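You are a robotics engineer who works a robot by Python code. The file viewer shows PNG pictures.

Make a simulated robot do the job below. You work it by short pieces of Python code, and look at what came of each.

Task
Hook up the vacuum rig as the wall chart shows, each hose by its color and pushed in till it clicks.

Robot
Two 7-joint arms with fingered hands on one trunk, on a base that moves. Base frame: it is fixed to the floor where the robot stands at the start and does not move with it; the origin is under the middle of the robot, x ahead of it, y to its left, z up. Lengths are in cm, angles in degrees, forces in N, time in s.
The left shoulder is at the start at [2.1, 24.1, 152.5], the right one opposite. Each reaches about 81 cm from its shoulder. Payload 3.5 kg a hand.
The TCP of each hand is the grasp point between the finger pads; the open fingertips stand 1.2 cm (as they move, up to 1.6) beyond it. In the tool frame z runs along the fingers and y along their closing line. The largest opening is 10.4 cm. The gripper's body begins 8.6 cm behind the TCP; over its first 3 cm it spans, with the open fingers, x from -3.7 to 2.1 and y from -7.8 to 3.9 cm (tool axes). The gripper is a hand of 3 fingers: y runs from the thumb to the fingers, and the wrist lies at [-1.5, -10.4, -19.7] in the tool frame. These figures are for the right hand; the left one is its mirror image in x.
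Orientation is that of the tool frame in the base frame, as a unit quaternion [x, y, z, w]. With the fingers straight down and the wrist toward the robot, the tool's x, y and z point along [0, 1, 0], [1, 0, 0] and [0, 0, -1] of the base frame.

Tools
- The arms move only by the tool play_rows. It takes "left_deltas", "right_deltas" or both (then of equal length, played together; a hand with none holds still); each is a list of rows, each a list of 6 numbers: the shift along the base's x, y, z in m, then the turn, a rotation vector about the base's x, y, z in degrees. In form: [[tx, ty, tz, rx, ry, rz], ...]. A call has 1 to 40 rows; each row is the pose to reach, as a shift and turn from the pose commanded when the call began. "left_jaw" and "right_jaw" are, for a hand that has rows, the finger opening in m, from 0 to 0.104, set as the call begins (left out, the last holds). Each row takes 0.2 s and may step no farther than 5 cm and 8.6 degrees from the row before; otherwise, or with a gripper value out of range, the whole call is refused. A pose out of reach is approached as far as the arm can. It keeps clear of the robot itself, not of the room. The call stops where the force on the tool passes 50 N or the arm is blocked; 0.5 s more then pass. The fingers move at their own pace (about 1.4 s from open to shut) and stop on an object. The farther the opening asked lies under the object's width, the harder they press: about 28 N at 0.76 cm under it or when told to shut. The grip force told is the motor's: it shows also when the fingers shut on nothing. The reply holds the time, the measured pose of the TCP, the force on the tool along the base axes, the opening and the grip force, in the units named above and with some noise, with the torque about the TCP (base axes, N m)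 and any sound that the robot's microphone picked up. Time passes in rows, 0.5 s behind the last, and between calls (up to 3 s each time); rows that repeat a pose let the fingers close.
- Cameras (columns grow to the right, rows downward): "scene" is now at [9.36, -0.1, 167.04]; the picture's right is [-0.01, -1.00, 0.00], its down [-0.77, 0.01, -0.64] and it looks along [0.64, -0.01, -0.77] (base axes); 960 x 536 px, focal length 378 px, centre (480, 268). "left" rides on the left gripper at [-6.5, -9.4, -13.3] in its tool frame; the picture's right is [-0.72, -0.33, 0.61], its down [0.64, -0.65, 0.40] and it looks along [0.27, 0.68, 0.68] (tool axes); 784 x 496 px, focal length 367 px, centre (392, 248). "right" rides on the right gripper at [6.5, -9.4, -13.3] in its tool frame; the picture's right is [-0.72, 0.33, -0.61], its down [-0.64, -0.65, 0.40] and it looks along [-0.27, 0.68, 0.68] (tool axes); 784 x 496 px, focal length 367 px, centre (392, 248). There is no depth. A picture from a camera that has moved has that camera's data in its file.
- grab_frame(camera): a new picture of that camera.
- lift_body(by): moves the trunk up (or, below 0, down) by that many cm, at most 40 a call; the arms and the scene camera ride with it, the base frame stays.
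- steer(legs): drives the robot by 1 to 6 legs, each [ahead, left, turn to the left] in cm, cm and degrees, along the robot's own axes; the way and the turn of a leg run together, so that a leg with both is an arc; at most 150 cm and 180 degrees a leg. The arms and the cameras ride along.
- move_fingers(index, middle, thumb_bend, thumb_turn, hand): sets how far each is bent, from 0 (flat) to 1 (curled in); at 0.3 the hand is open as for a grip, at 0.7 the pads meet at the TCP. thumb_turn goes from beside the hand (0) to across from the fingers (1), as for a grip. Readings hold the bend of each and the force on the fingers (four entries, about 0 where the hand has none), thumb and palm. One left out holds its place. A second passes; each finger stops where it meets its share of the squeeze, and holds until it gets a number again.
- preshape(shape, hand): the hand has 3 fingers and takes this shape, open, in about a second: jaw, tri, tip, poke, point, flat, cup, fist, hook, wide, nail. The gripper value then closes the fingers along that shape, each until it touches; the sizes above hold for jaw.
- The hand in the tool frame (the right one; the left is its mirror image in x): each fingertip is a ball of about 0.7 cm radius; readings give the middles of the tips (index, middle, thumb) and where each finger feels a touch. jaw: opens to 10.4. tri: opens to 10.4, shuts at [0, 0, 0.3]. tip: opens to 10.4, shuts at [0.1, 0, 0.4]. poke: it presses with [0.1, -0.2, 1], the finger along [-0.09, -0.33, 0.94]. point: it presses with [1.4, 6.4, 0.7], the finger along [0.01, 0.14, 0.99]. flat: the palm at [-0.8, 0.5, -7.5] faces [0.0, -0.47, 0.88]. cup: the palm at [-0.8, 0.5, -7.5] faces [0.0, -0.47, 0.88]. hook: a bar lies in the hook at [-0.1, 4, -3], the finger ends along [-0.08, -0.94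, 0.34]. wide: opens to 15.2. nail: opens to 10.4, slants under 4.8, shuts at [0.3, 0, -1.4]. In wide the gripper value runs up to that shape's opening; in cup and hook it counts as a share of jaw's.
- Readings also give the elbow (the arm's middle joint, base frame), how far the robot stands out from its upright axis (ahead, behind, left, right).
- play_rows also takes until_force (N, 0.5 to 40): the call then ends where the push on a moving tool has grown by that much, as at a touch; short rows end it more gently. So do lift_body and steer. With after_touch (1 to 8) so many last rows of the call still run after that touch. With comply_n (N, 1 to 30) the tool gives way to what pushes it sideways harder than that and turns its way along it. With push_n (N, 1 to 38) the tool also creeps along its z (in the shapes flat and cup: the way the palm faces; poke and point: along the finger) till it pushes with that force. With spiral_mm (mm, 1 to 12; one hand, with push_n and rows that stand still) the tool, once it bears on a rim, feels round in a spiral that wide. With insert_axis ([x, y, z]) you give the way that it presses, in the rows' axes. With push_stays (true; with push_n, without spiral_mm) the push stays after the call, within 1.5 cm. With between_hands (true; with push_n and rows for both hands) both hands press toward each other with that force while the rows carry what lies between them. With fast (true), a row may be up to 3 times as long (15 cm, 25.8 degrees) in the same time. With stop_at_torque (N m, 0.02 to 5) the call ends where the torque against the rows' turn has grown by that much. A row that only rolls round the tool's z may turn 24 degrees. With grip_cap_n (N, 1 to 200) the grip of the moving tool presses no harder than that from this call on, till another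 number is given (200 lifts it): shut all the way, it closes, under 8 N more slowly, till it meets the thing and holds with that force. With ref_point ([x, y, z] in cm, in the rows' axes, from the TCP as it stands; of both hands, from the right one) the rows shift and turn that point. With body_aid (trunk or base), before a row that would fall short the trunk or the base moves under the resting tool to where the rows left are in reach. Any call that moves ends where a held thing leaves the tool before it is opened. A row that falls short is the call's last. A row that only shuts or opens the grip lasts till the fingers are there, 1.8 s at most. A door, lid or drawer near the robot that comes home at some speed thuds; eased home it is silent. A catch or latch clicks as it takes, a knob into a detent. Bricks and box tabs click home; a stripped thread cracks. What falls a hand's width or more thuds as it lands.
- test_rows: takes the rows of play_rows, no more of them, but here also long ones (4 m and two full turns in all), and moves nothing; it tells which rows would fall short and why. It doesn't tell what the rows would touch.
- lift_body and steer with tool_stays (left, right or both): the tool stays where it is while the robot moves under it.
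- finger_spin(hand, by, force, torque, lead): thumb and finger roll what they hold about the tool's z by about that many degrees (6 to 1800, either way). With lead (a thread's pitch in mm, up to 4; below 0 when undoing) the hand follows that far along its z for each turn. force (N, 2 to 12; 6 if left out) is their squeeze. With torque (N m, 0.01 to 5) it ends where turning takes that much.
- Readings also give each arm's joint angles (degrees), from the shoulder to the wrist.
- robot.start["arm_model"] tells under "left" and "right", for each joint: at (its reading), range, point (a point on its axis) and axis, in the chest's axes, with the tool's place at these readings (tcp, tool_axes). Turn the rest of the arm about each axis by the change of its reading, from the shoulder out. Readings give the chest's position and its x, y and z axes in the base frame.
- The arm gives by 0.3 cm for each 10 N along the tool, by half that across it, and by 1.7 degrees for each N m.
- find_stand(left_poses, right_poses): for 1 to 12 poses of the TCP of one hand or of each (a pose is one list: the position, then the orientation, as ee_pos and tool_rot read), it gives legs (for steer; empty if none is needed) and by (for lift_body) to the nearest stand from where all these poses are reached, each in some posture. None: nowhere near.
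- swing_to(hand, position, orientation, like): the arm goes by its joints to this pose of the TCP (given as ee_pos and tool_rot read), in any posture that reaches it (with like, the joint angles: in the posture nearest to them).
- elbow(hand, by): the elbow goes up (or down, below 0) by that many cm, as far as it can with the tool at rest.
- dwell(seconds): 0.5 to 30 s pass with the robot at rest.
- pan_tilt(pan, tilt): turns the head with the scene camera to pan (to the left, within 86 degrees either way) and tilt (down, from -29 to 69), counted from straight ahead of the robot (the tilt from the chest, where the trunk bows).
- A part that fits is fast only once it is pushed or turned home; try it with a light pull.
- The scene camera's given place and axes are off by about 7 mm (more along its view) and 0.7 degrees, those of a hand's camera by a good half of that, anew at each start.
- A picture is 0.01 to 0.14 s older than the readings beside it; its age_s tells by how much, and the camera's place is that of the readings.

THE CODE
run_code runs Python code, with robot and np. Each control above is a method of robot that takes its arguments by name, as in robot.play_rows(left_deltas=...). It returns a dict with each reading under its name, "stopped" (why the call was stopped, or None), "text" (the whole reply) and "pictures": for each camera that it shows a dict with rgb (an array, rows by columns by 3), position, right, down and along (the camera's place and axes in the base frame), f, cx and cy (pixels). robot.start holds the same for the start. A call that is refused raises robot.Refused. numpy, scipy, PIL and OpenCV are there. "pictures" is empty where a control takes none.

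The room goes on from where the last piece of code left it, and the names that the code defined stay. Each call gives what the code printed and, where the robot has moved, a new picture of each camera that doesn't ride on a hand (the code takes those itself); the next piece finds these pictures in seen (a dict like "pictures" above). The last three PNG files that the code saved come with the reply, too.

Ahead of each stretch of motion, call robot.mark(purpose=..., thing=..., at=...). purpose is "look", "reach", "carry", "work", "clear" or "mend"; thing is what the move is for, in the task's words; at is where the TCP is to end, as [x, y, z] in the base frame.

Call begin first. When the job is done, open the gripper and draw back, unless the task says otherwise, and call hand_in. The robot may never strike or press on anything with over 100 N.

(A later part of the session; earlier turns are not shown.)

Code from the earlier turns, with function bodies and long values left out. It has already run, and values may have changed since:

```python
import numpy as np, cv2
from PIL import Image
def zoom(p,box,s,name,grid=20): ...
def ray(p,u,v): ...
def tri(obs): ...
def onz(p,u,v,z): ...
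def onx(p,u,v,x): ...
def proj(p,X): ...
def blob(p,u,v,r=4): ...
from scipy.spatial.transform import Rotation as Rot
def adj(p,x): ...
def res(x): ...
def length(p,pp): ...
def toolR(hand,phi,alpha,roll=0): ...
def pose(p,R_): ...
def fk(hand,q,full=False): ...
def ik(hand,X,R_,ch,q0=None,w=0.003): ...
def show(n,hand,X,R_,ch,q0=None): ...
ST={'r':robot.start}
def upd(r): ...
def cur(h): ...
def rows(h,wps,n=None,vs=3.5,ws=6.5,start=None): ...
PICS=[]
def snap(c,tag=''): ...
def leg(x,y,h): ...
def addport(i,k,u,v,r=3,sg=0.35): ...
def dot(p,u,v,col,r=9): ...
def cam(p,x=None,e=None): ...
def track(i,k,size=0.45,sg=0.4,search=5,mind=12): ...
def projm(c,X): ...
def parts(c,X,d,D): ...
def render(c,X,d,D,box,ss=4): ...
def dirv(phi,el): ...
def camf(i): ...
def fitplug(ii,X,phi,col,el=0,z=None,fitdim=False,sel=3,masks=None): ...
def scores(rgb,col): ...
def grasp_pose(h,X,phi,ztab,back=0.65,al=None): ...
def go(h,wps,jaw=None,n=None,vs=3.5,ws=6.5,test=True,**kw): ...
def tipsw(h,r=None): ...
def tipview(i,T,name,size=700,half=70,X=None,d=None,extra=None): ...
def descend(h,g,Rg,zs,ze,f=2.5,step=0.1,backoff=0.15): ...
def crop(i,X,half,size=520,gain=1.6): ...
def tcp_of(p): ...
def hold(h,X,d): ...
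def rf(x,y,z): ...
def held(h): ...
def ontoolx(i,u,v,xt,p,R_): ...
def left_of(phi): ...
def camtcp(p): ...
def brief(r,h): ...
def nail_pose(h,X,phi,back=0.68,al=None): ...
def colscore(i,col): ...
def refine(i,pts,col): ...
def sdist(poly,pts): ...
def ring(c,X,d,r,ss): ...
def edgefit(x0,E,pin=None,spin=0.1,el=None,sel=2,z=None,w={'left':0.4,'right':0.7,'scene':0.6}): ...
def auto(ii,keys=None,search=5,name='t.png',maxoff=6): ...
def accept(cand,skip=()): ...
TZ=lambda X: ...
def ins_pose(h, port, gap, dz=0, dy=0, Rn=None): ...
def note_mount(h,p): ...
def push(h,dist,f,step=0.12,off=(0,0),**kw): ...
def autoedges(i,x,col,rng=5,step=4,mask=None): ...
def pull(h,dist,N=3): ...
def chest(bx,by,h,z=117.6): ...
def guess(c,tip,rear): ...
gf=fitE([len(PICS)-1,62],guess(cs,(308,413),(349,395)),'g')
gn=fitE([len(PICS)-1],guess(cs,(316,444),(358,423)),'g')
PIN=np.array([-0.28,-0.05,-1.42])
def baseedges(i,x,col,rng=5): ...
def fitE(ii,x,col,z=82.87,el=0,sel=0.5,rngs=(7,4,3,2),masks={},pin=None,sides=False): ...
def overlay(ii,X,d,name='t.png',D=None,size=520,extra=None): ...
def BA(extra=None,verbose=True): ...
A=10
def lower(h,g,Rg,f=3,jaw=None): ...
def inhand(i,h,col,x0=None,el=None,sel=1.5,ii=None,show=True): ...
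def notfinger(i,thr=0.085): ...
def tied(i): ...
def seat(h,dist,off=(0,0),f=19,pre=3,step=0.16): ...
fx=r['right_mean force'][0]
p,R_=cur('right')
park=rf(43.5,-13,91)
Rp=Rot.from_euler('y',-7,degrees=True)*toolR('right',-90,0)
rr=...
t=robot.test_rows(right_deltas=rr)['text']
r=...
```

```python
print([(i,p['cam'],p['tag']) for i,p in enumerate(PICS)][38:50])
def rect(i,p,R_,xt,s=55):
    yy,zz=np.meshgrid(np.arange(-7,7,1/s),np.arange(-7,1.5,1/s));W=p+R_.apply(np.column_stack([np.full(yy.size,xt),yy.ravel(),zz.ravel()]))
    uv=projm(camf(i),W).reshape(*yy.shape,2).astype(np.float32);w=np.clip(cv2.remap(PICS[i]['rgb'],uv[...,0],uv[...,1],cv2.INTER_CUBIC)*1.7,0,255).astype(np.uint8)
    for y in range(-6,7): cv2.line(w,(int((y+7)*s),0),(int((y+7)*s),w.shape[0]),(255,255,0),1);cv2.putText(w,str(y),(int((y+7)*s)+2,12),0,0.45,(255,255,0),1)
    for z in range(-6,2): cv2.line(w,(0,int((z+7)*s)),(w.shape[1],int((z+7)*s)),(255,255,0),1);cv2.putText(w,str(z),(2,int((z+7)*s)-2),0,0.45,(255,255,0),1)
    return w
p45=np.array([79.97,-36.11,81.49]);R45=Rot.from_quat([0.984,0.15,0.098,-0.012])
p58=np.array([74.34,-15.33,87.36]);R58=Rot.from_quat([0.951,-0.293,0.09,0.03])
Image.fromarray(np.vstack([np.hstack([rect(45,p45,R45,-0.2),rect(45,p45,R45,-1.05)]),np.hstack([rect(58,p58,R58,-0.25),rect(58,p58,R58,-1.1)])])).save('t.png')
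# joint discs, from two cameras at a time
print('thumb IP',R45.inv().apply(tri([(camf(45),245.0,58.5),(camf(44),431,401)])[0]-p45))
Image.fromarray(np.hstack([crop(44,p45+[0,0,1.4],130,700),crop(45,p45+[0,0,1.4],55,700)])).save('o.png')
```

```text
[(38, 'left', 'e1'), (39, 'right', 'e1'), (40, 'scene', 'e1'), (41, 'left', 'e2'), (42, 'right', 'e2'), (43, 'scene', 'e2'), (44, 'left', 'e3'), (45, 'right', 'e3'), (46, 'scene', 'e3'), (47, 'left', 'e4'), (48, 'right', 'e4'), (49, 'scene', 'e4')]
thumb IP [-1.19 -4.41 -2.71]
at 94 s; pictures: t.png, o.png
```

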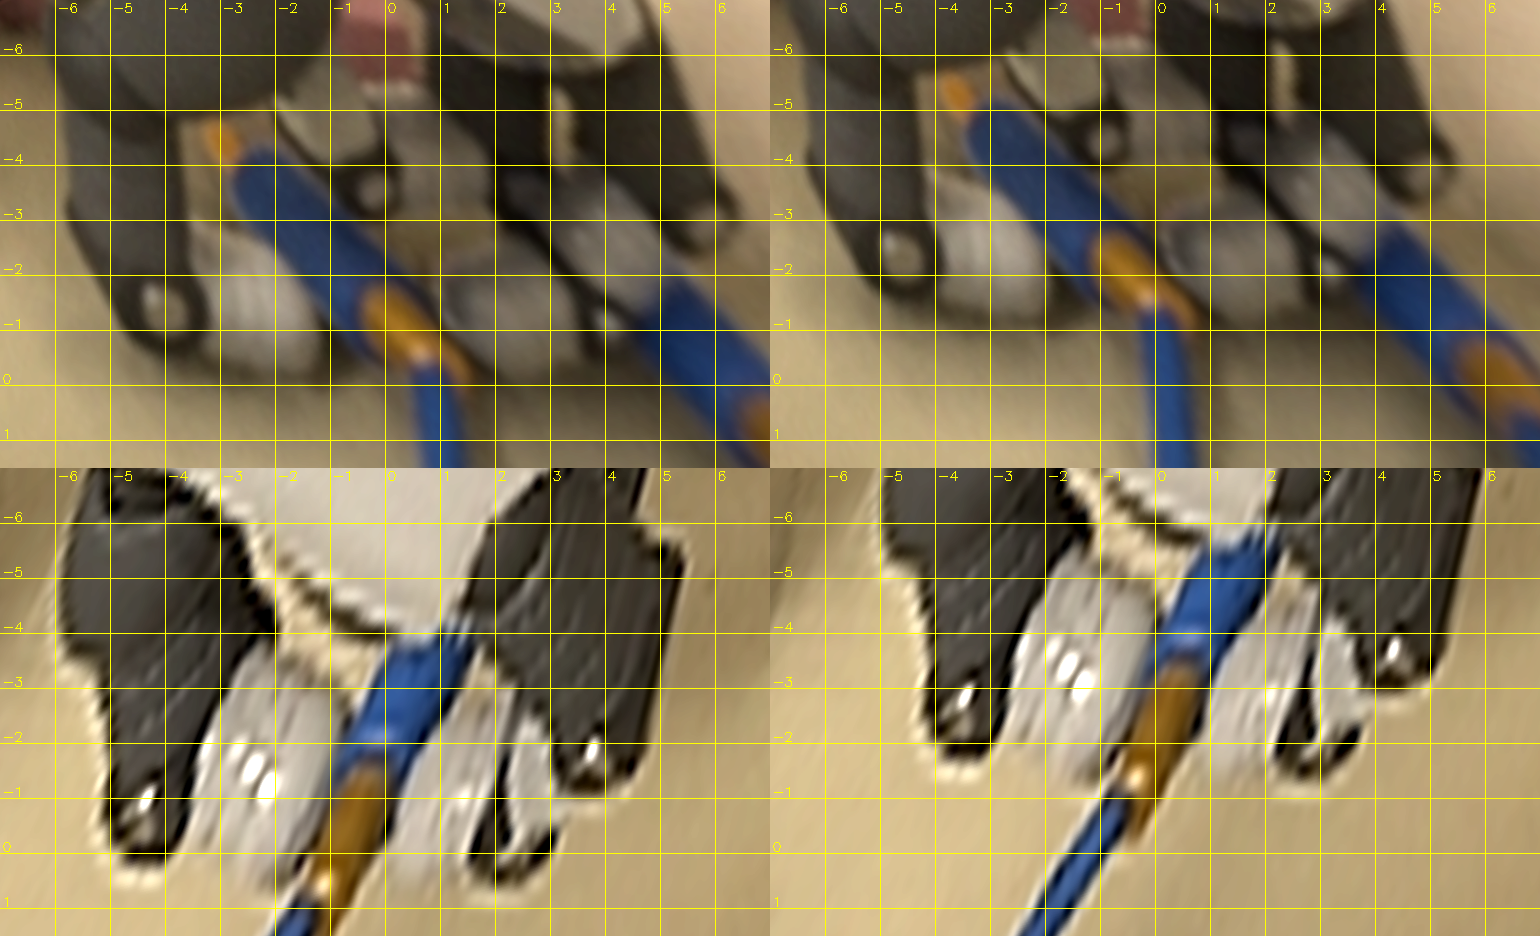

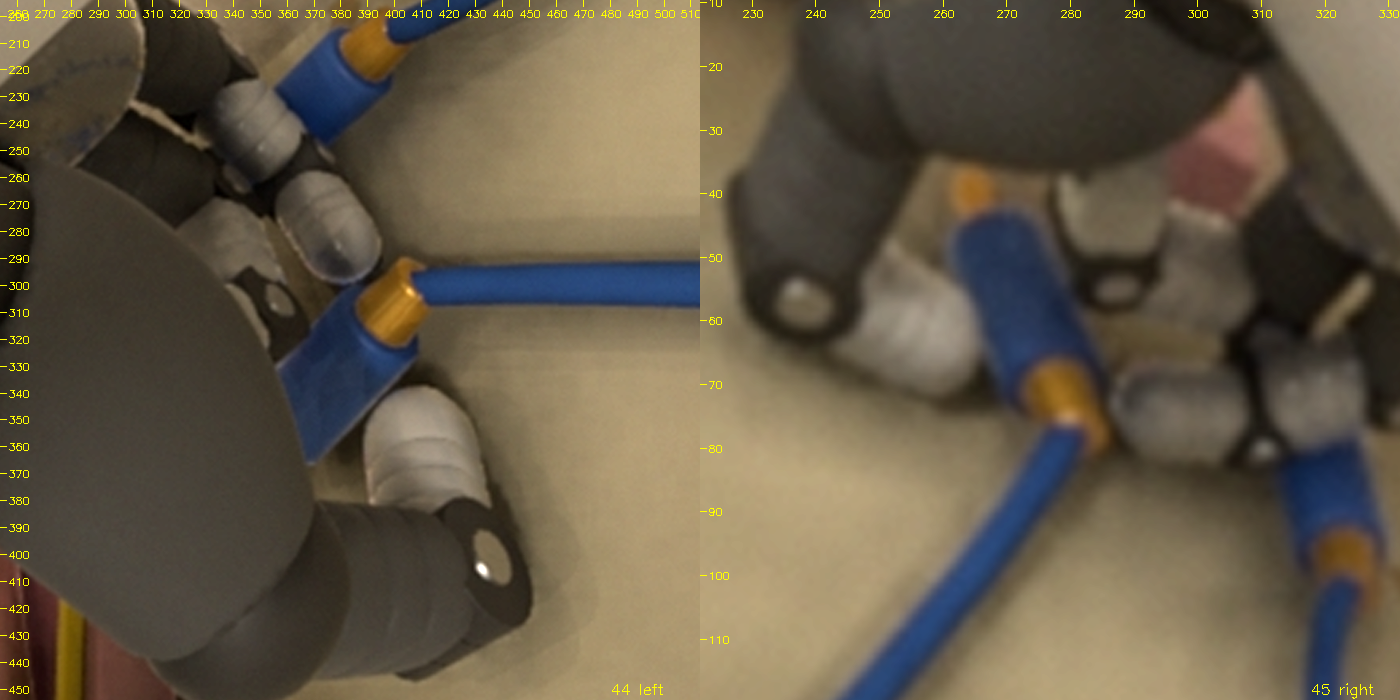

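```python
n=len(PICS);il,ir,isn=n-3,n-2,n-1;print([(i,PICS[i]['cam'],PICS[i]['tag']) for i in(il,ir,isn)])
cand=auto([ir,isn],keys=['RESIN','TEST','GAUGE','BAG'],name='x.png');accept(cand);BA(extra=TZ,verbose=False)
gf=fitE([il,isn],gf,'g');gn=fitE([isn],gn,'g',masks={isn:np.ones((536,960))})
def top(i,x0,x1,y0,y1,z=82.4,s=28,pts=()):
    xx,yy=np.meshgrid(np.arange(x1,x0,-1/s),np.arange(y1,y0,-1/s),indexing='ij');W=np.column_stack([xx.ravel(),yy.ravel(),np.full(xx.size,z)])
    c=camf(i);uv=projm(c,W);uv[(W-c['position'])@c['along']<1]=-99;uv=uv.reshape(*xx.shape,2).astype(np.float32);w=np.clip(cv2.remap(PICS[i]['rgb'],uv[...,0],uv[...,1],cv2.INTER_CUBIC)*1.4,0,255).astype(np.uint8)
    for y in range(int(y0)+1,int(y1)+1):
        if y%2==0: X_=int((y1-y)*s);cv2.line(w,(X_,0),(X_,8),(255,255,0),1);cv2.putText(w,str(y),(X_-8,20),0,0.4,(255,255,0),1)
    for x in range(int(x0)+1,int(x1)+1):
        if x%2==0: Y_=int((x1-x)*s);cv2.line(w,(0,Y_),(8,Y_),(255,255,0),1);cv2.putText(w,str(x),(10,Y_+4),0,0.4,(255,255,0),1)
    for P_,rad in pts: cv2.circle(w,(int((y1-P_[1])*s),int((x1-P_[0])*s)),int(rad*s),(0,255,255),1,cv2.LINE_AA)
    return w
def nail_pose(h,X,phi,back=0.8,al=None,roll=0,side=0,hc=0.75):
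    R_=toolR(h,phi,A if al is None else al,roll);pin=PIN*[1 if h=='left' else -1,1,1]
    P_=np.array(X,float)-back*dirv(phi,0)+side*dirv(phi+90,0);P_[2]=ZT+hc
    return P_-R_.apply(pin),R_
ZT=82.12;A=12
HAND=[([-0.2,1.85,-1.37],.7),([-0.45,3.25,-2.05],.65),([-0.8,4.7,-4.0],.8),([-0.25,-1.9,-1.45],.78),([-0.2,-4.35,-2.4],.85)]
g,Rg=nail_pose('left',gf[:3],gf[3],roll=7.5,side=-0.7,hc=0.95);hp=[(g+Rg.apply(q),r_) for q,r_ in HAND];print([np.round(q-[0,0,ZT],2) for q,_ in hp])
Image.fromarray(np.hstack([top(il,50,76,26,54,pts=hp),top(isn,50,76,26,54,pts=hp)])).save('t.png')
```

```text
[(99, 'left', 'i0'), (100, 'right', 'i0'), (101, 'scene', 'i0')]
100 right RESIN [321.4 114. ] (51.8, array([0.2, 0.4]), 8)
100 right TEST [377.  167.6] (49.0, array([-0. ,  0.2]), 8)
101 scene RESIN [486.5 233.8] (54.8, array([-0.1,  0. ]), 5)
101 scene TEST [525.4 232.8] (55.2, array([-0.2, -0. ]), 5)
101 scene GAUGE [611.8 230.6] (50.2, array([-0.2, -0.1]), 5)
101 scene BAG [747. 227.] (48.1, array([-0.2, -0. ]), 5)
fit [ 57.33  39.97  82.86 118.3   -0.05] sd [0.01 0.03 0.04 0.68 0.46] chi2 10.9 76 [(99, 'sleeve', 37), (99, 'base', 7), (101, 'sleeve', 20), (101, 'base', 7)]
fit [ 54.03  38.24  82.87 117.74  -0.01] sd [0.05 0.05 0.05 3.47 0.5 ] chi2 0.3 32 [(101, 'sleeve', 20), (101, 'base', 7)]
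[array([59.94, 40.56,  0.67]), array([61.41, 40.92,  1.1 ]), array([63.24, 41.06,  2.72]), array([56.7 , 38.75,  1.23]), array([54.74, 37.52,  2.48])]
at 94 s; pictures: x.png, t.png
```

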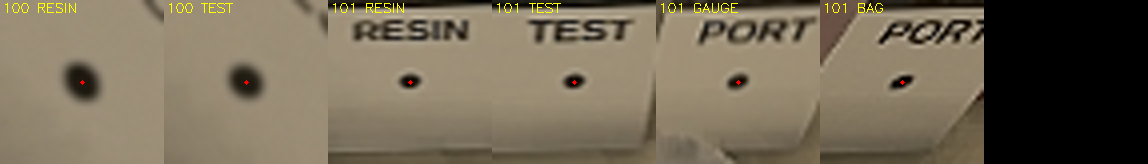

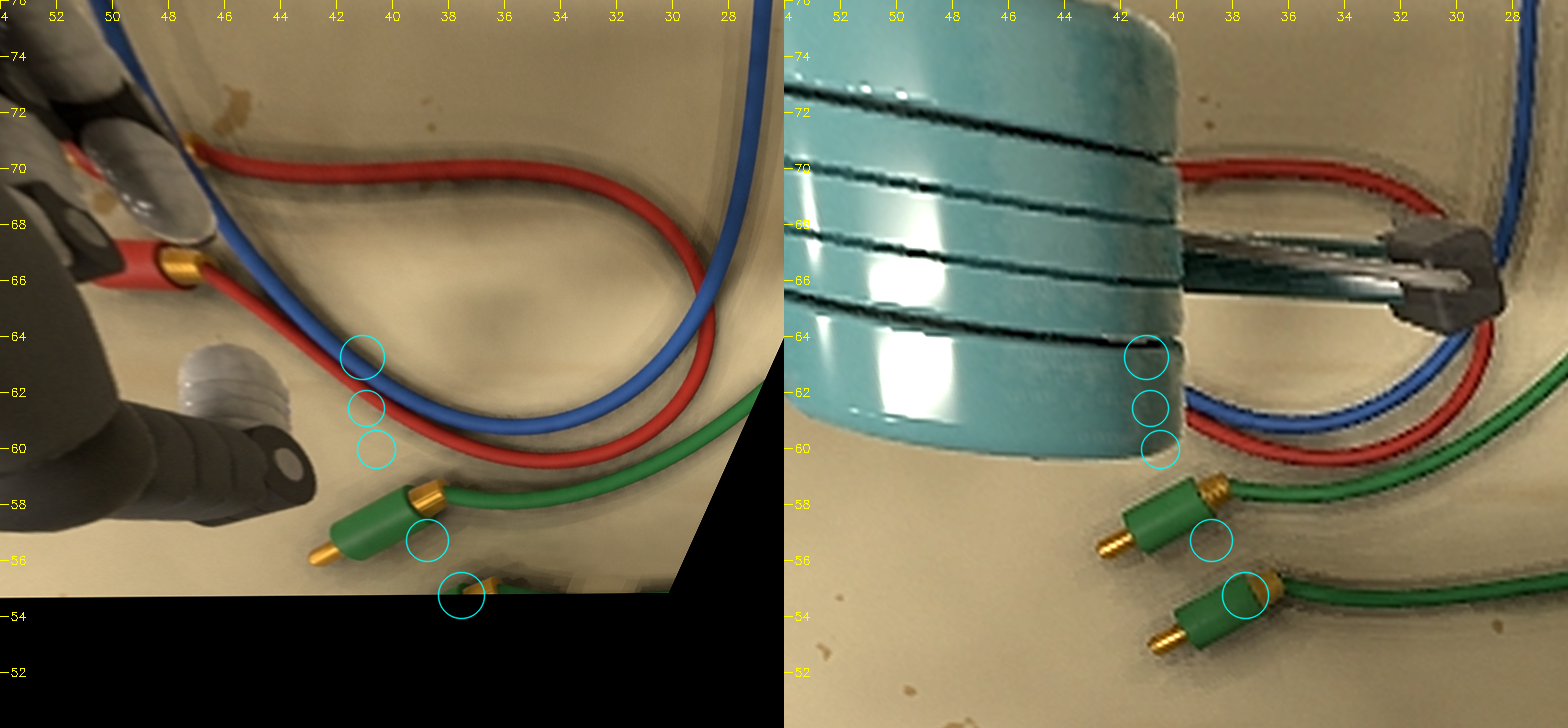

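```python
g,Rg=nail_pose('left',gf[:3],gf[3],back=0.92,roll=7.5,side=-0.3,hc=0.95);print(g)
print(robot.test_rows(left_deltas=rows('left',[(g+[0,0,2.6],Rg),(g,Rg)],vs=2))['text'])
robot.mark(purpose='reach',thing='green hose, first plug',at=[float(v) for v in g])
r=go('left',[(g+[0,0,2.6],Rg)],jaw=0.023,vs=2.2)
a=snap('left','j1');c=snap('scene','j1');n=len(PICS);j=tied(n-2)
x=fitE([j],gf,'g',masks={j:notfinger(j)})
overlay([j,n-1],x[:3],dirv(*x[3:5]),'o.png',size=600);Image.fromarray(a['rgb']).save('l.png')
```

```text
[57.65 39.74 81.74]
every row is in reach
left fingertips at the last pose, as now bent (base frame): [[59.8, 40.3, 82.8], [57.9, 39.8, 86.6], [56.2, 38.4, 83.5]]
t 95.3 stopped None
   left ee_pos [57.72, 39.76, 84.31]
   left tool_rot [0.515, 0.848, -0.003, -0.123]
   left ft_force [0.5, -0.5, 0.6]
   left moment [0.01, 0.0, 0.0]
   left grip_width 2.15
   left grasp_force 0.0
   left finger forces [0.0, 0.0, 0.0, 0.1, 0.1, 0.1]
   left fingertips [[-0.26, 1.81, -1.25], [0.91, -0.42, -4.78], [-0.22, -1.91, -1.59]]
   left joint angles [88.4, 34.8, -108.6, 134.3, 51.0, -106.3, 126.7]
   left elbow [55.96, 60.49, 111.68]
   robot x, y, heading: [22.51, 22.38, -0.6]
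   chest position: [28.05, 22.01, 117.57]
camera minus tied (tool) [-0.13 -0.08 -0.06] [-0.09  0.05  0.  ]
fit [ 57.27  39.92  82.88 118.28   0.  ] sd [0.02 0.04 0.05 1.07 0.5 ] chi2 1.6 30 [(104, 'sleeve', 18), (104, 'base', 7)]
at 95 s; pictures: scene, o.png, l.png
```

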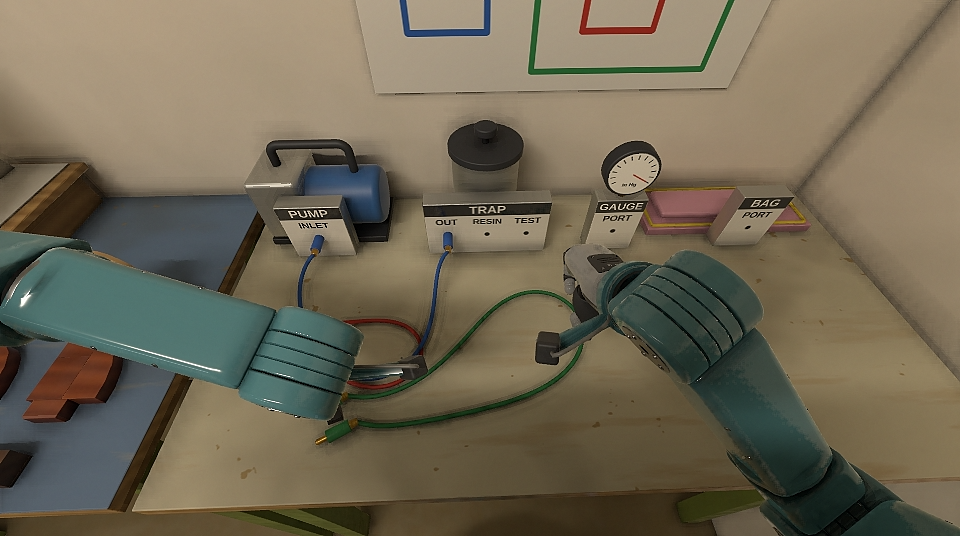

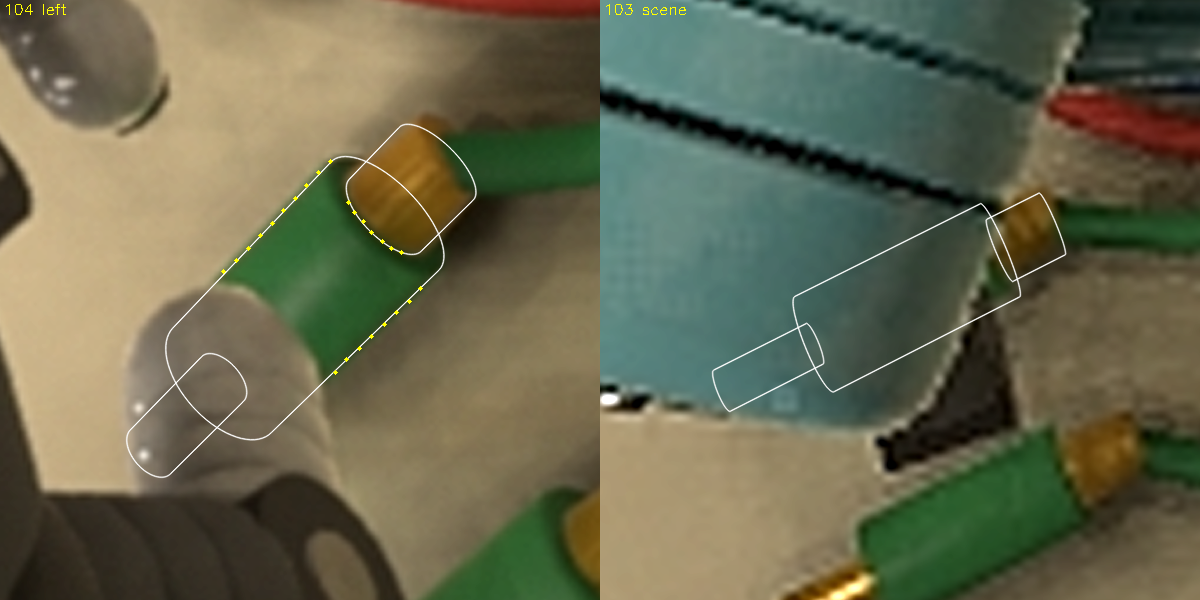

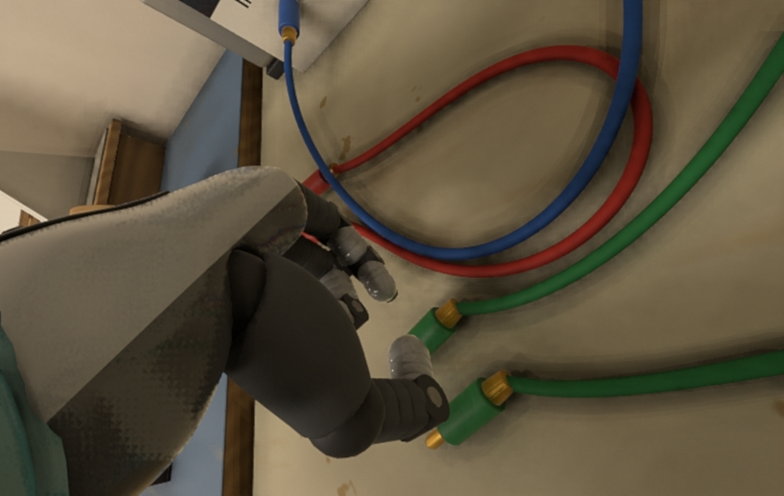

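```python
def land(h,x,back,roll,s0,s1,h0=1.35,h1=0.45,f=2.5):
    p0,R0=cur(h);g0,Rg=nail_pose(h,x[:3],x[3],back=back,roll=roll,side=s0,hc=h0);w=np.degrees((Rg*R0.inv()).as_rotvec());rr=[]
    N=max(3,int(np.ceil((p0[2]-g0[2])/0.55)))
    for k in range(1,N+1):
        u=k/N;uu=min(1,u*1.6);d=(g0-p0)*[uu,uu,u];rr.append([*(d/100),*(w*uu)])
    M=int(round((h0-h1)/0.1))
    for k in range(1,M+1):
        g,_=nail_pose(h,x[:3],x[3],back=back,roll=roll,side=s0+(s1-s0)*min(1,k/4),hc=h0-0.1*k);rr.append([*((g-p0)/100),*w])
    r=upd(robot.play_rows(**{h+'_deltas':[[float(v) for v in q] for q in rr]},until_force=f));brief(r,h)
    print('tip heights',tipsw(h)[[0,2],2]-ZT);return r
gf=x.copy()
r=land('left',gf,0.92,7.5,-0.3,-0.55)
a=snap('left','j2');n=len(PICS);j=tied(n-1)
x=fitE([j],gf,'g',masks={j:notfinger(j)},sides=True)
Image.fromarray(tipview(j,tipsw('left')[[0,2]],None,half=120,X=x[:3],d=dirv(*x[3:5]),size=800)).save('t.png')
```

```text
t 97.6 stopped stopped in row 9 (left hand): the force on the tool changed by as much as was asked; the commanded pose now lies on the row's line, as far along as the tool got
   left ee_pos [57.74, 39.82, 81.91]
   left tool_rot [0.515, 0.848, -0.004, -0.124]
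   left ft_force [-0.8, 0.8, 1.1]
   left moment [-0.04, 0.0, 0.0]
   left grip_width 2.15
   left grasp_force 0.1
   left finger forces [0.1, 0.0, 0.1, 0.0, 0.8, 0.1]
   left fingertips [[-0.26, 1.81, -1.25], [0.91, -0.42, -4.78], [-0.22, -1.91, -1.59]]
   left touch [None, None, [-0.09, -4.06, -1.17]]
   left joint angles [88.2, 33.5, -113.4, 131.8, 48.3, -102.5, 128.1]
   left elbow [56.33, 60.17, 110.97]
   robot x, y, heading: [22.51, 22.38, -0.6]
   chest position: [28.08, 22.01, 117.56]
   stopped in row 9 (left hand): the force on the tool changed by as much as was asked; the commanded pose now lies on the row's line, as far along as the tool got
tip heights [0.7  1.54]
camera minus tied (tool) [-0.14  0.11  0.09] [-0.07 -0.05 -0.08]
fit [ 57.27  39.94  82.87 118.25   0.01] sd [0.02 0.05 0.05 0.89 0.5 ] chi2 1.1 23 [(106, 'sleeve', 11), (106, 'base', 7)]
at 98 s; pictures: scene, t.png
```

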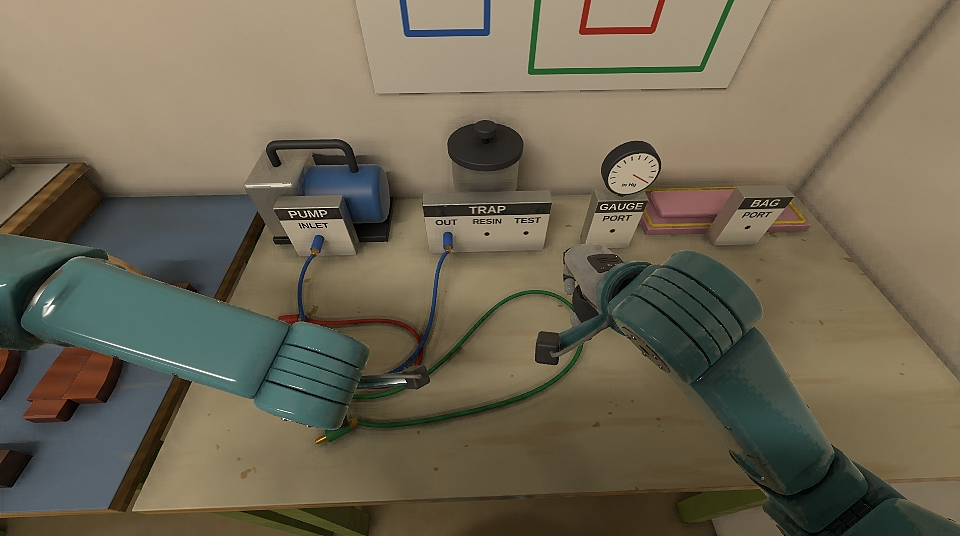

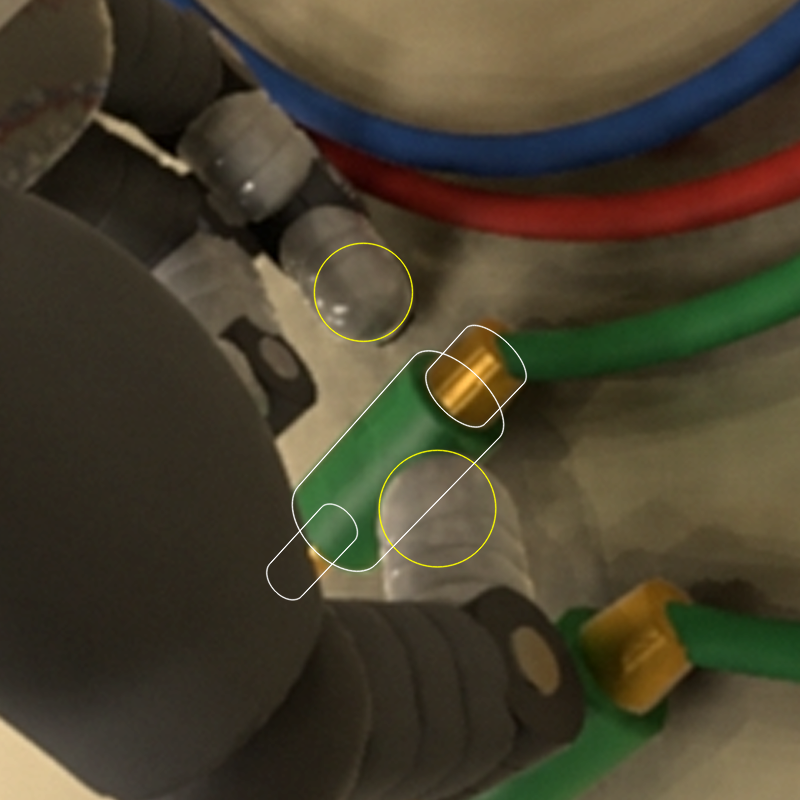

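```python
r=upd(robot.play_rows(left_deltas=[[0,0,0,0,0,0]]*2,left_jaw=0.0,grip_cap_n=2));brief(r,'left')
def settle(h,x,back,roll,side,h0,h1=0.45,f=4,n1=3):
    p0,R0=cur(h);g0,Rg=nail_pose(h,x[:3],x[3],back=back,roll=roll,side=side,hc=h0);w=np.degrees((Rg*R0.inv()).as_rotvec());rr=[]
    for k in range(1,n1+1):
        u=k/n1;rr.append([*((g0-p0)*[u,u,u*u]/100),*(w*u*u)])
    for k in range(1,int(round((h0-h1)/0.1))+1): rr.append([*((g0-p0-[0,0,0.1*k])/100),*w])
    r=upd(robot.play_rows(**{h+'_deltas':[[float(v) for v in q] for q in rr]},until_force=f));brief(r,h)
    p,R_=cur(h);print('pinch height',(p+R_.apply(PIN))[2]-ZT);return r
if r['left_grip_width']>0.7:
    r=settle('left',gf,0.92,2.5,-1.3,1.05)
a=snap('left','j3');n=len(PICS);j=tied(n-1)
x0=gf.copy();x0[:3]+=-1.3*dirv(gf[3]+90,0)
x=fitE([j],x0,'g',masks={j:notfinger(j)},sides=True)
Image.fromarray(tipview(j,tipsw('left')[[0,2]],None,half=120,X=x[:3],d=dirv(*x[3:5]),size=800)).save('t.png')
```

```text
t 98.8 stopped None
   left ee_pos [57.72, 39.81, 81.93]
   left tool_rot [0.515, 0.848, -0.004, -0.124]
   left ft_force [-0.3, -0.3, 1.8]
   left moment [0.02, 0.01, 0.05]
   left grip_width 1.09
   left grasp_force 1.9
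   left finger forces [3.6, 0.1, 0.1, 0.1, 4.0, 0.0]
   left fingertips [[-0.32, 1.08, -1.32], [0.9, -0.34, -5.12], [-0.11, -1.49, -1.54]]
   left touch [[-0.02, 0.62, -0.91], None, [-0.04, -0.9, -0.86]]
   left joint angles [88.2, 33.5, -113.4, 131.8, 48.3, -102.5, 128.2]
   left elbow [56.33, 60.17, 110.97]
   robot x, y, heading: [22.51, 22.38, -0.6]
   chest position: [28.06, 22.0, 117.56]
t 100.7 stopped stopped in row 7 (left hand): the force on the tool changed by as much as was asked; the commanded pose now lies on the row's line, as far along as the tool got
   left ee_pos [58.59, 40.16, 81.89]
   left tool_rot [0.513, 0.852, 0.035, -0.101]
   left ft_force [-0.2, 0.0, 1.7]
   left moment [0.01, 0.02, 0.03]
   left grip_width 0.94
   left grasp_force 2.0
   left finger forces [3.6, 0.1, 0.0, 0.0, 4.4, 0.0]
   left fingertips [[-0.32, 1.08, -1.32], [0.9, -0.34, -5.12], [-0.34, -1.55, -1.46]]
   left touch [[-0.16, 0.62, -0.98], None, [-0.32, -0.96, -1.18]]
   left joint angles [87.7, 31.6, -115.3, 131.7, 44.1, -106.2, 130.7]
   left elbow [56.73, 59.22, 110.73]
   robot x, y, heading: [22.51, 22.38, -0.6]
   chest position: [28.06, 22.0, 117.56]
   stopped in row 7 (left hand): the force on the tool changed by as much as was asked; the commanded pose now lies on the row's line, as far along as the tool got
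pinch height 1.1015496767113149
camera minus tied (tool) [-0.02 -0.09 -0.04] [ 0.02 -0.06 -0.04]
fit [ 58.16  40.29  82.87 119.75   0.03] sd [0.02 0.06 0.05 1.07 0.5 ] chi2 2.2 21 [(108, 'sleeve', 11), (108, 'base', 5)]
at 101 s; pictures: scene, t.png
```

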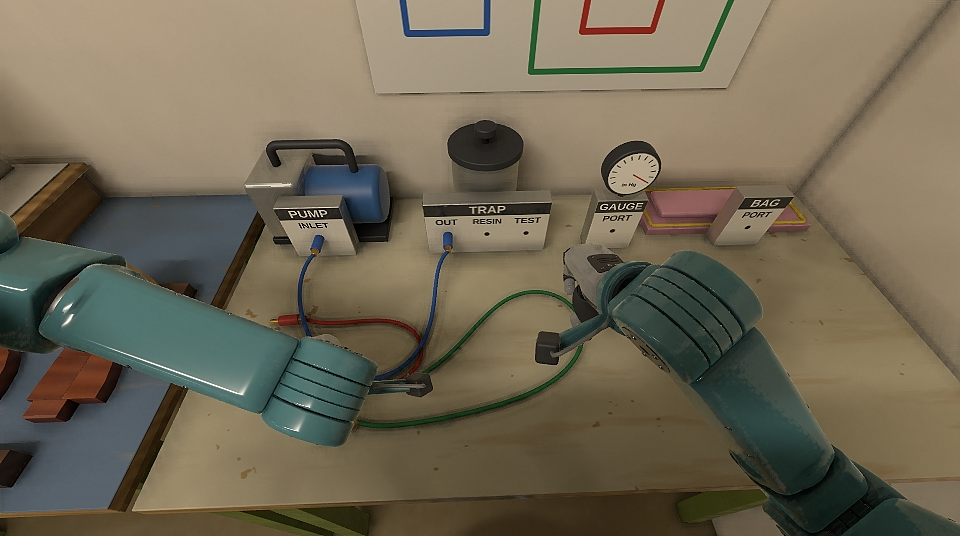

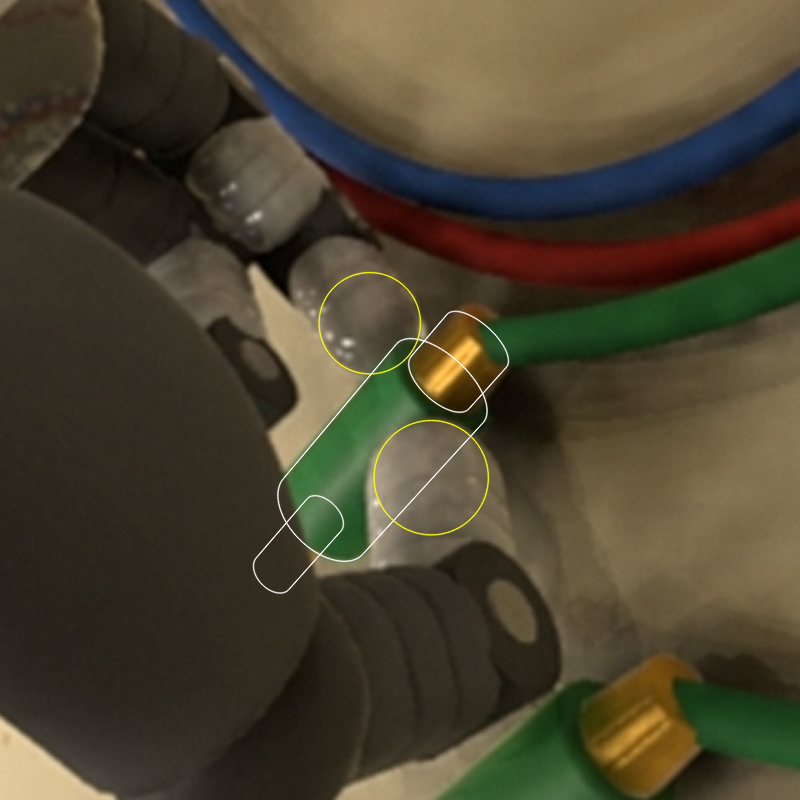

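```python
r=upd(robot.play_rows(left_deltas=[[0,0,0,0,0,0]]*4,push_n=7,insert_axis=[0,0,-1]));brief(r,'left')
p,R_=cur('left');print('pinch height',(p+R_.apply(PIN))[2]-ZT)
a=snap('left','j4');n=len(PICS);j=tied(n-1)
x=fitE([j],x,'g',masks={j:notfinger(j)},sides=True)
Image.fromarray(tipview(j,tipsw('left')[[0,2]],None,half=120,X=x[:3],d=dirv(*x[3:5]),size=800)).save('t.png')
```

```text
t 101.7 stopped None
   left ee_pos [58.5, 40.05, 81.77]
   left tool_rot [0.513, 0.852, 0.036, -0.1]
   left ft_force [-1.8, 0.2, 6.4]
   left moment [-0.02, -0.02, 0.01]
   left grip_width 0.99
   left grasp_force 1.7
   left finger forces [4.4, 0.1, 0.0, 0.0, 6.5, 0.0]
   left fingertips [[-0.32, 1.08, -1.32], [0.9, -0.34, -5.12], [-0.34, -1.55, -1.46]]
   left touch [[-0.14, 0.59, -1.2], None, [-0.3, -1.06, -1.37]]
   left joint angles [87.5, 31.5, -115.4, 131.5, 43.8, -106.2, 130.7]
   left elbow [56.85, 59.12, 110.74]
   robot x, y, heading: [22.51, 22.38, -0.6]
   chest position: [28.03, 22.0, 117.56]
pinch height 0.9819605665509386
camera minus tied (tool) [ 0.11  0.   -0.  ] [-0.08 -0.03 -0.08]
fit [ 58.06  40.2   82.87 120.4    0.05] sd [0.02 0.06 0.05 1.09 0.5 ] chi2 5.9 21 [(110, 'sleeve', 11), (110, 'base', 5)]
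at 102 s; pictures: scene, t.png
```

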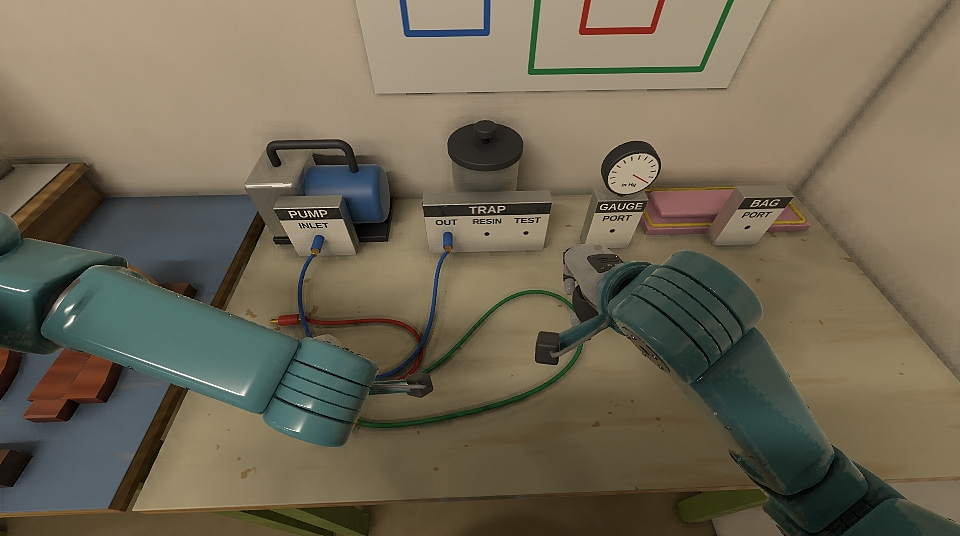

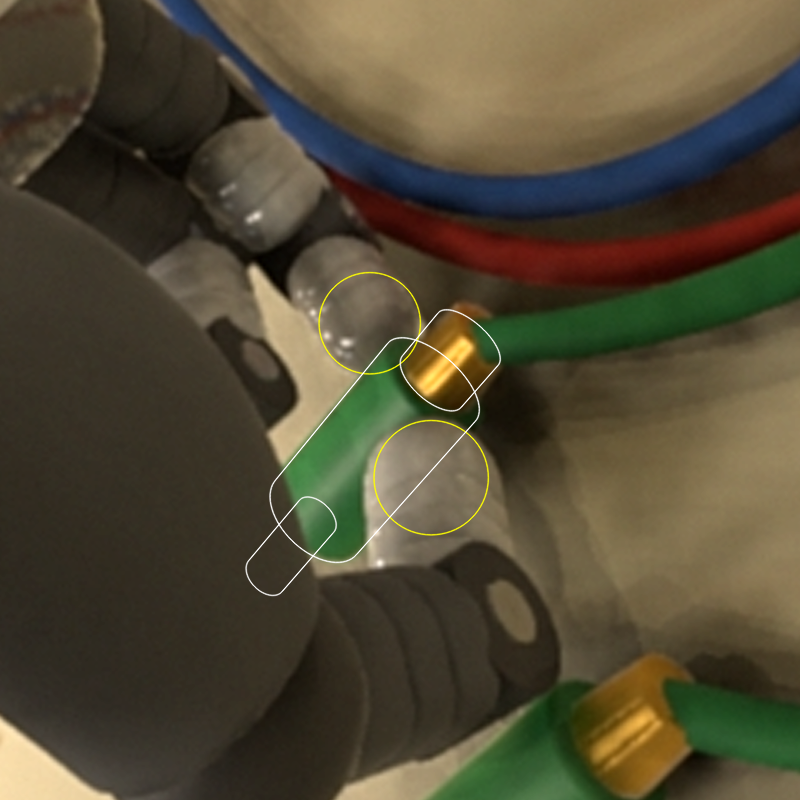

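```python
r=upd(robot.play_rows(left_deltas=[[0,0,0,0,0,0],[0,0,0,0,0,0],[0,0,-0.0005,0,0,0],[0,0,-0.001,0,0,0]],left_jaw=0.018,grip_cap_n=5));brief(r,'left')
p,R_=cur('left');print('pinch height',(p+R_.apply(PIN))[2]-ZT)
r=upd(robot.play_rows(left_deltas=[[0,0,0,0,0,0]]*3,left_jaw=0.0,grip_cap_n=5,push_n=2,insert_axis=[0,0,-1]));brief(r,'left')
p,R_=cur('left');print('pinch height',(p+R_.apply(PIN))[2]-ZT)
a=snap('left','j5');n=len(PICS);j=tied(n-1)
x=fitE([j],x,'g',masks={j:notfinger(j)},sides=True);print(hold('left',x[:3],dirv(*x[3:5])))
Image.fromarray(tipview(j,tipsw('left')[[0,2]],None,half=120,X=x[:3],d=dirv(*x[3:5]),size=800)).save('t.png')
```

```text
t 104.0 stopped None
   left ee_pos [58.63, 40.14, 81.5]
   left tool_rot [0.514, 0.851, 0.036, -0.1]
   left ft_force [-1.0, -1.7, 2.9]
   left moment [0.06, -0.1, -0.06]
   left grip_width 1.88
   left grasp_force 0.0
   left finger forces [0.0, 0.0, 0.0, 0.0, 0.1, 0.0]
   left fingertips [[-0.29, 1.6, -1.54], [0.9, -0.42, -4.86], [-0.17, -1.76, -1.53]]
   left joint angles [87.2, 31.5, -115.6, 131.3, 43.4, -106.1, 130.7]
   left elbow [56.61, 59.35, 110.68]
   robot x, y, heading: [22.51, 22.38, -0.6]
   chest position: [28.06, 21.99, 117.56]
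pinch height 0.7119504888000563
t 105.6 stopped None
   left ee_pos [58.64, 40.21, 81.63]
   left tool_rot [0.513, 0.852, 0.037, -0.099]
   left ft_force [0.6, 1.3, 2.7]
   left moment [0.02, -0.06, 0.03]
   left grip_width 1.25
   left grasp_force 5.2
   left finger forces [3.5, 0.0, 0.1, 0.0, 3.5, 0.1]
   left fingertips [[-0.2, 1.2, -1.42], [0.92, -0.41, -5.54], [-0.23, -1.4, -1.56]]
   left touch [[-0.33, 0.87, -1.45], None, [-0.29, -0.85, -1.51]]
   left joint angles [87.2, 31.6, -115.6, 131.4, 43.3, -106.3, 130.9]
   left elbow [56.56, 59.16, 110.71]
   robot x, y, heading: [22.51, 22.38, -0.6]
   chest position: [28.07, 22.02, 117.56]
pinch height 0.84236055638479
camera minus tied (tool) [-0.12 -0.15  0.15] [ 0.1  -0.02  0.04]
fit [ 58.11  40.27  82.87 128.65   0.  ] sd [ 0.75  0.6   0.05 22.31  0.5 ] chi2 0.3 10 [(112, 'base', 5)]
(array([ 0.55, -0.48, -1.13]), array([ 0.96, -0.18,  0.21]))
at 106 s; pictures: scene, t.png
```

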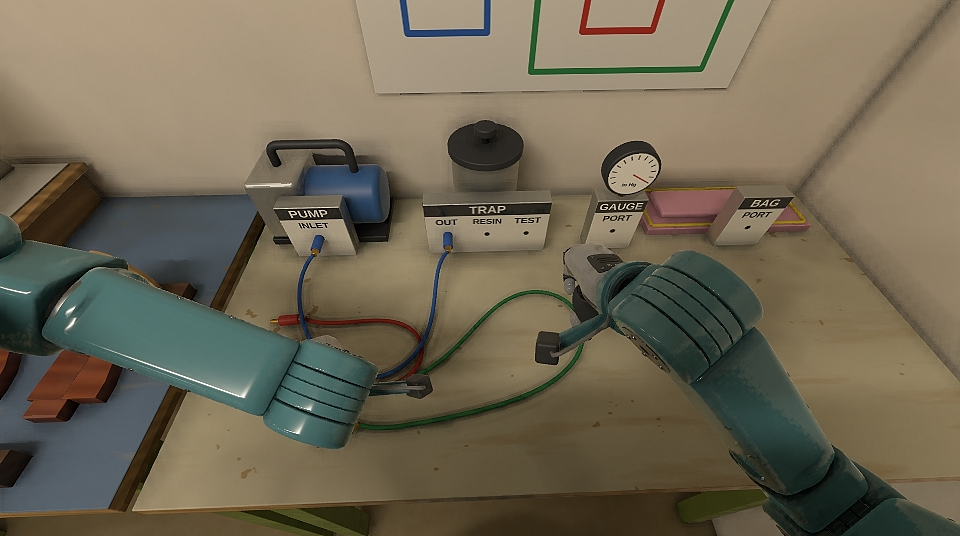

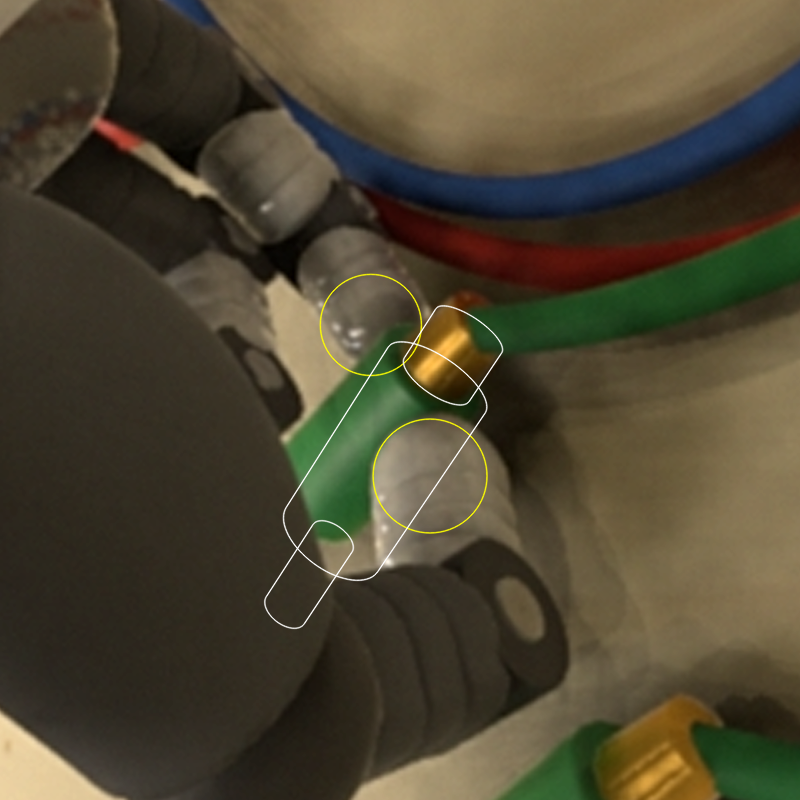

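```python
robot.mark(purpose='carry',thing='green hose, first plug, to the bag port',at=[81.8,-25.2,85.2])
def lift(h,zs=(0.4,1.1,1.9,2.7,3.5)):
    r=upd(robot.play_rows(**{h+'_deltas':[[0,0,z/100,0,0,0] for z in zs]}));brief(r,h);return r
def measure(h,col,phi=None,el=0,back=0.9,sel=1.5,tag=''):
    a=snap(h,tag);j=tied(len(PICS)-1);x0=None
    if phi is not None:
        p,R_=cur(h);t=[q for q in ST['r'][h+'_touch'] if q is not None];x0=np.array([*(p+R_.apply(np.mean(t,0))+back*dirv(phi,el)),phi,el])
    x,I=inhand(j,h,col,x0=x0,sel=sel);print('in hand',I);return x,I,j
r=lift('left')
x,IN,j=measure('left','g',phi=118.5)
```

```text
t 107.0 stopped None
   left ee_pos [58.57, 40.22, 84.93]
   left tool_rot [0.514, 0.852, 0.036, -0.099]
   left ft_force [0.2, 0.3, 0.2]
   left moment [0.02, -0.03, 0.0]
   left grip_width 1.14
   left grasp_force 4.4
   left finger forces [4.2, 0.1, 0.1, 0.0, 4.2, 0.1]
   left fingertips [[-0.2, 1.2, -1.42], [0.88, -0.33, -5.58], [-0.3, -1.45, -1.49]]
   left touch [[-0.3, 0.86, -1.36], None, [-0.29, -0.77, -1.55]]
   left joint angles [96.6, 30.4, -117.7, 135.4, 51.7, -104.7, 134.3]
   left elbow [57.74, 58.62, 115.01]
   robot x, y, heading: [22.51, 22.38, -0.6]
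   chest position: [28.08, 22.0, 117.53]
camera minus tied (tool) [-0.02 -0.13 -0.07] [0.05 0.03 0.06]
fit [ 58.37  40.49  86.16 118.18   0.13] sd [0.05 0.08 0.08 1.65 1.49] chi2 5.1 21 [(114, 'sleeve', 9), (114, 'base', 5)]
pin off axis (tool) [-0.03 -0.14  0.13] pin behind middle 0.92
in hand (array([ 0.58, -0.1 , -1.13]), array([ 0.98, -0.  ,  0.2 ]))
at 107 s; pictures: scene, o.png
```

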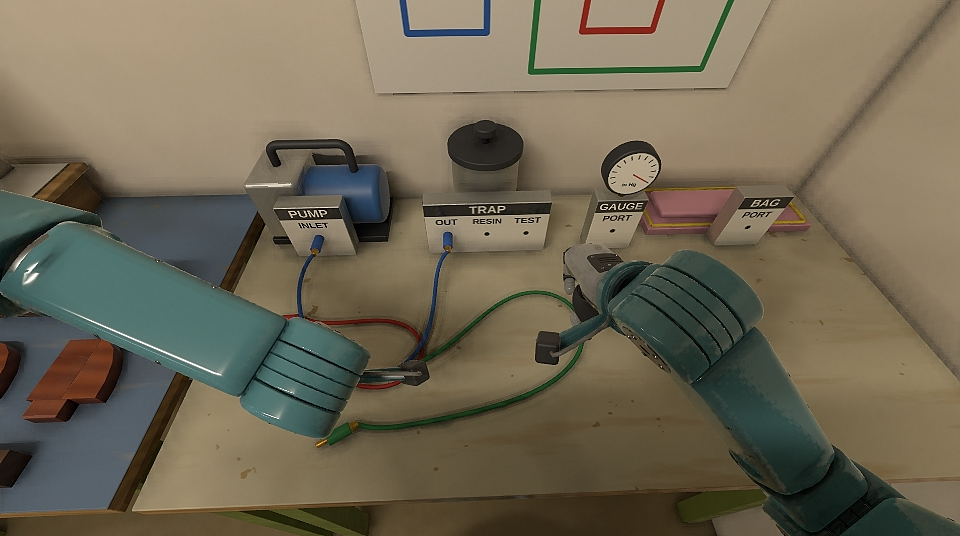

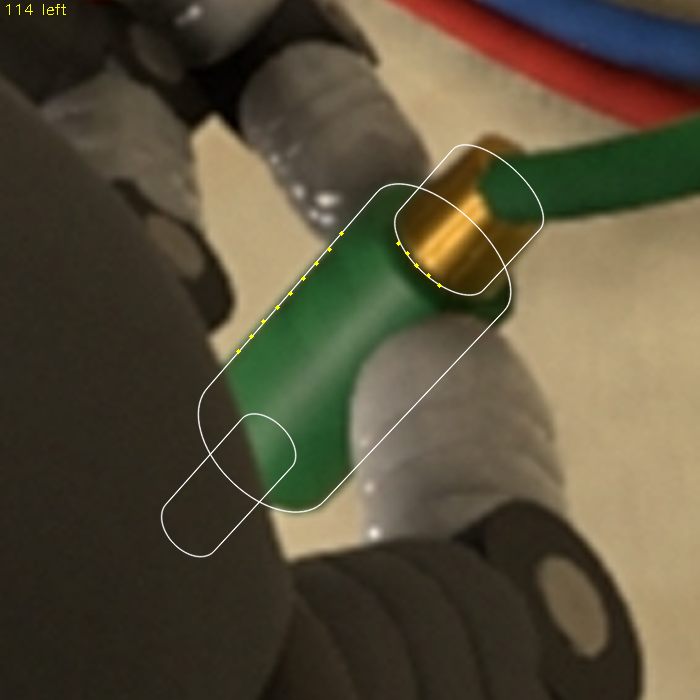

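```python
p,R_=cur('left');e=rf(49,3,88.5)
wp=[(np.array([63.5,36,88.0]),toolR('left',95,A)),(np.array([69,29,88.8]),toolR('left',55,A)),(e,toolR('left',24.4,A))]
r=go('left',wp,vs=2.8,ws=6.5,jaw=0.0,grip_cap_n=9)
x,IN2,j=measure('left','g')
```

```text
t 111.5 stopped None
   left ee_pos [71.55, 24.84, 88.59]
   left tool_rot [0.971, 0.213, 0.103, -0.021]
   left ft_force [0.7, -0.5, -0.6]
   left moment [0.02, 0.01, -0.01]
   left grip_width 1.1
   left grasp_force 9.5
   left finger forces [7.8, 0.1, 0.1, 0.0, 8.0, 0.0]
   left fingertips [[-0.34, 1.21, -1.41], [0.93, -0.15, -5.8], [-0.34, -1.34, -1.6]]
   left touch [[-0.26, 0.79, -1.23], None, [-0.31, -0.79, -1.46]]
   left joint angles [114.6, 23.9, -127.2, 110.3, 51.9, -28.8, 44.3]
   left elbow [58.33, 56.25, 123.31]
   robot x, y, heading: [22.51, 22.38, -0.6]
   chest position: [28.07, 22.02, 117.58]
camera minus tied (tool) [-0.04  0.08  0.05] [-0.07 -0.01 -0.06]
fit [71.81 25.01 89.78 22.8   0.42] sd [0.09 0.05 0.08 1.67 1.49] chi2 2.1 24 [(116, 'sleeve', 10), (116, 'base', 7)]
pin off axis (tool) [-0.01 -0.07  0.07] pin behind middle 0.87
in hand (array([ 0.55, -0.04, -1.1 ]), array([0.98, 0.03, 0.2 ]))
at 111 s; pictures: scene, o.png
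```

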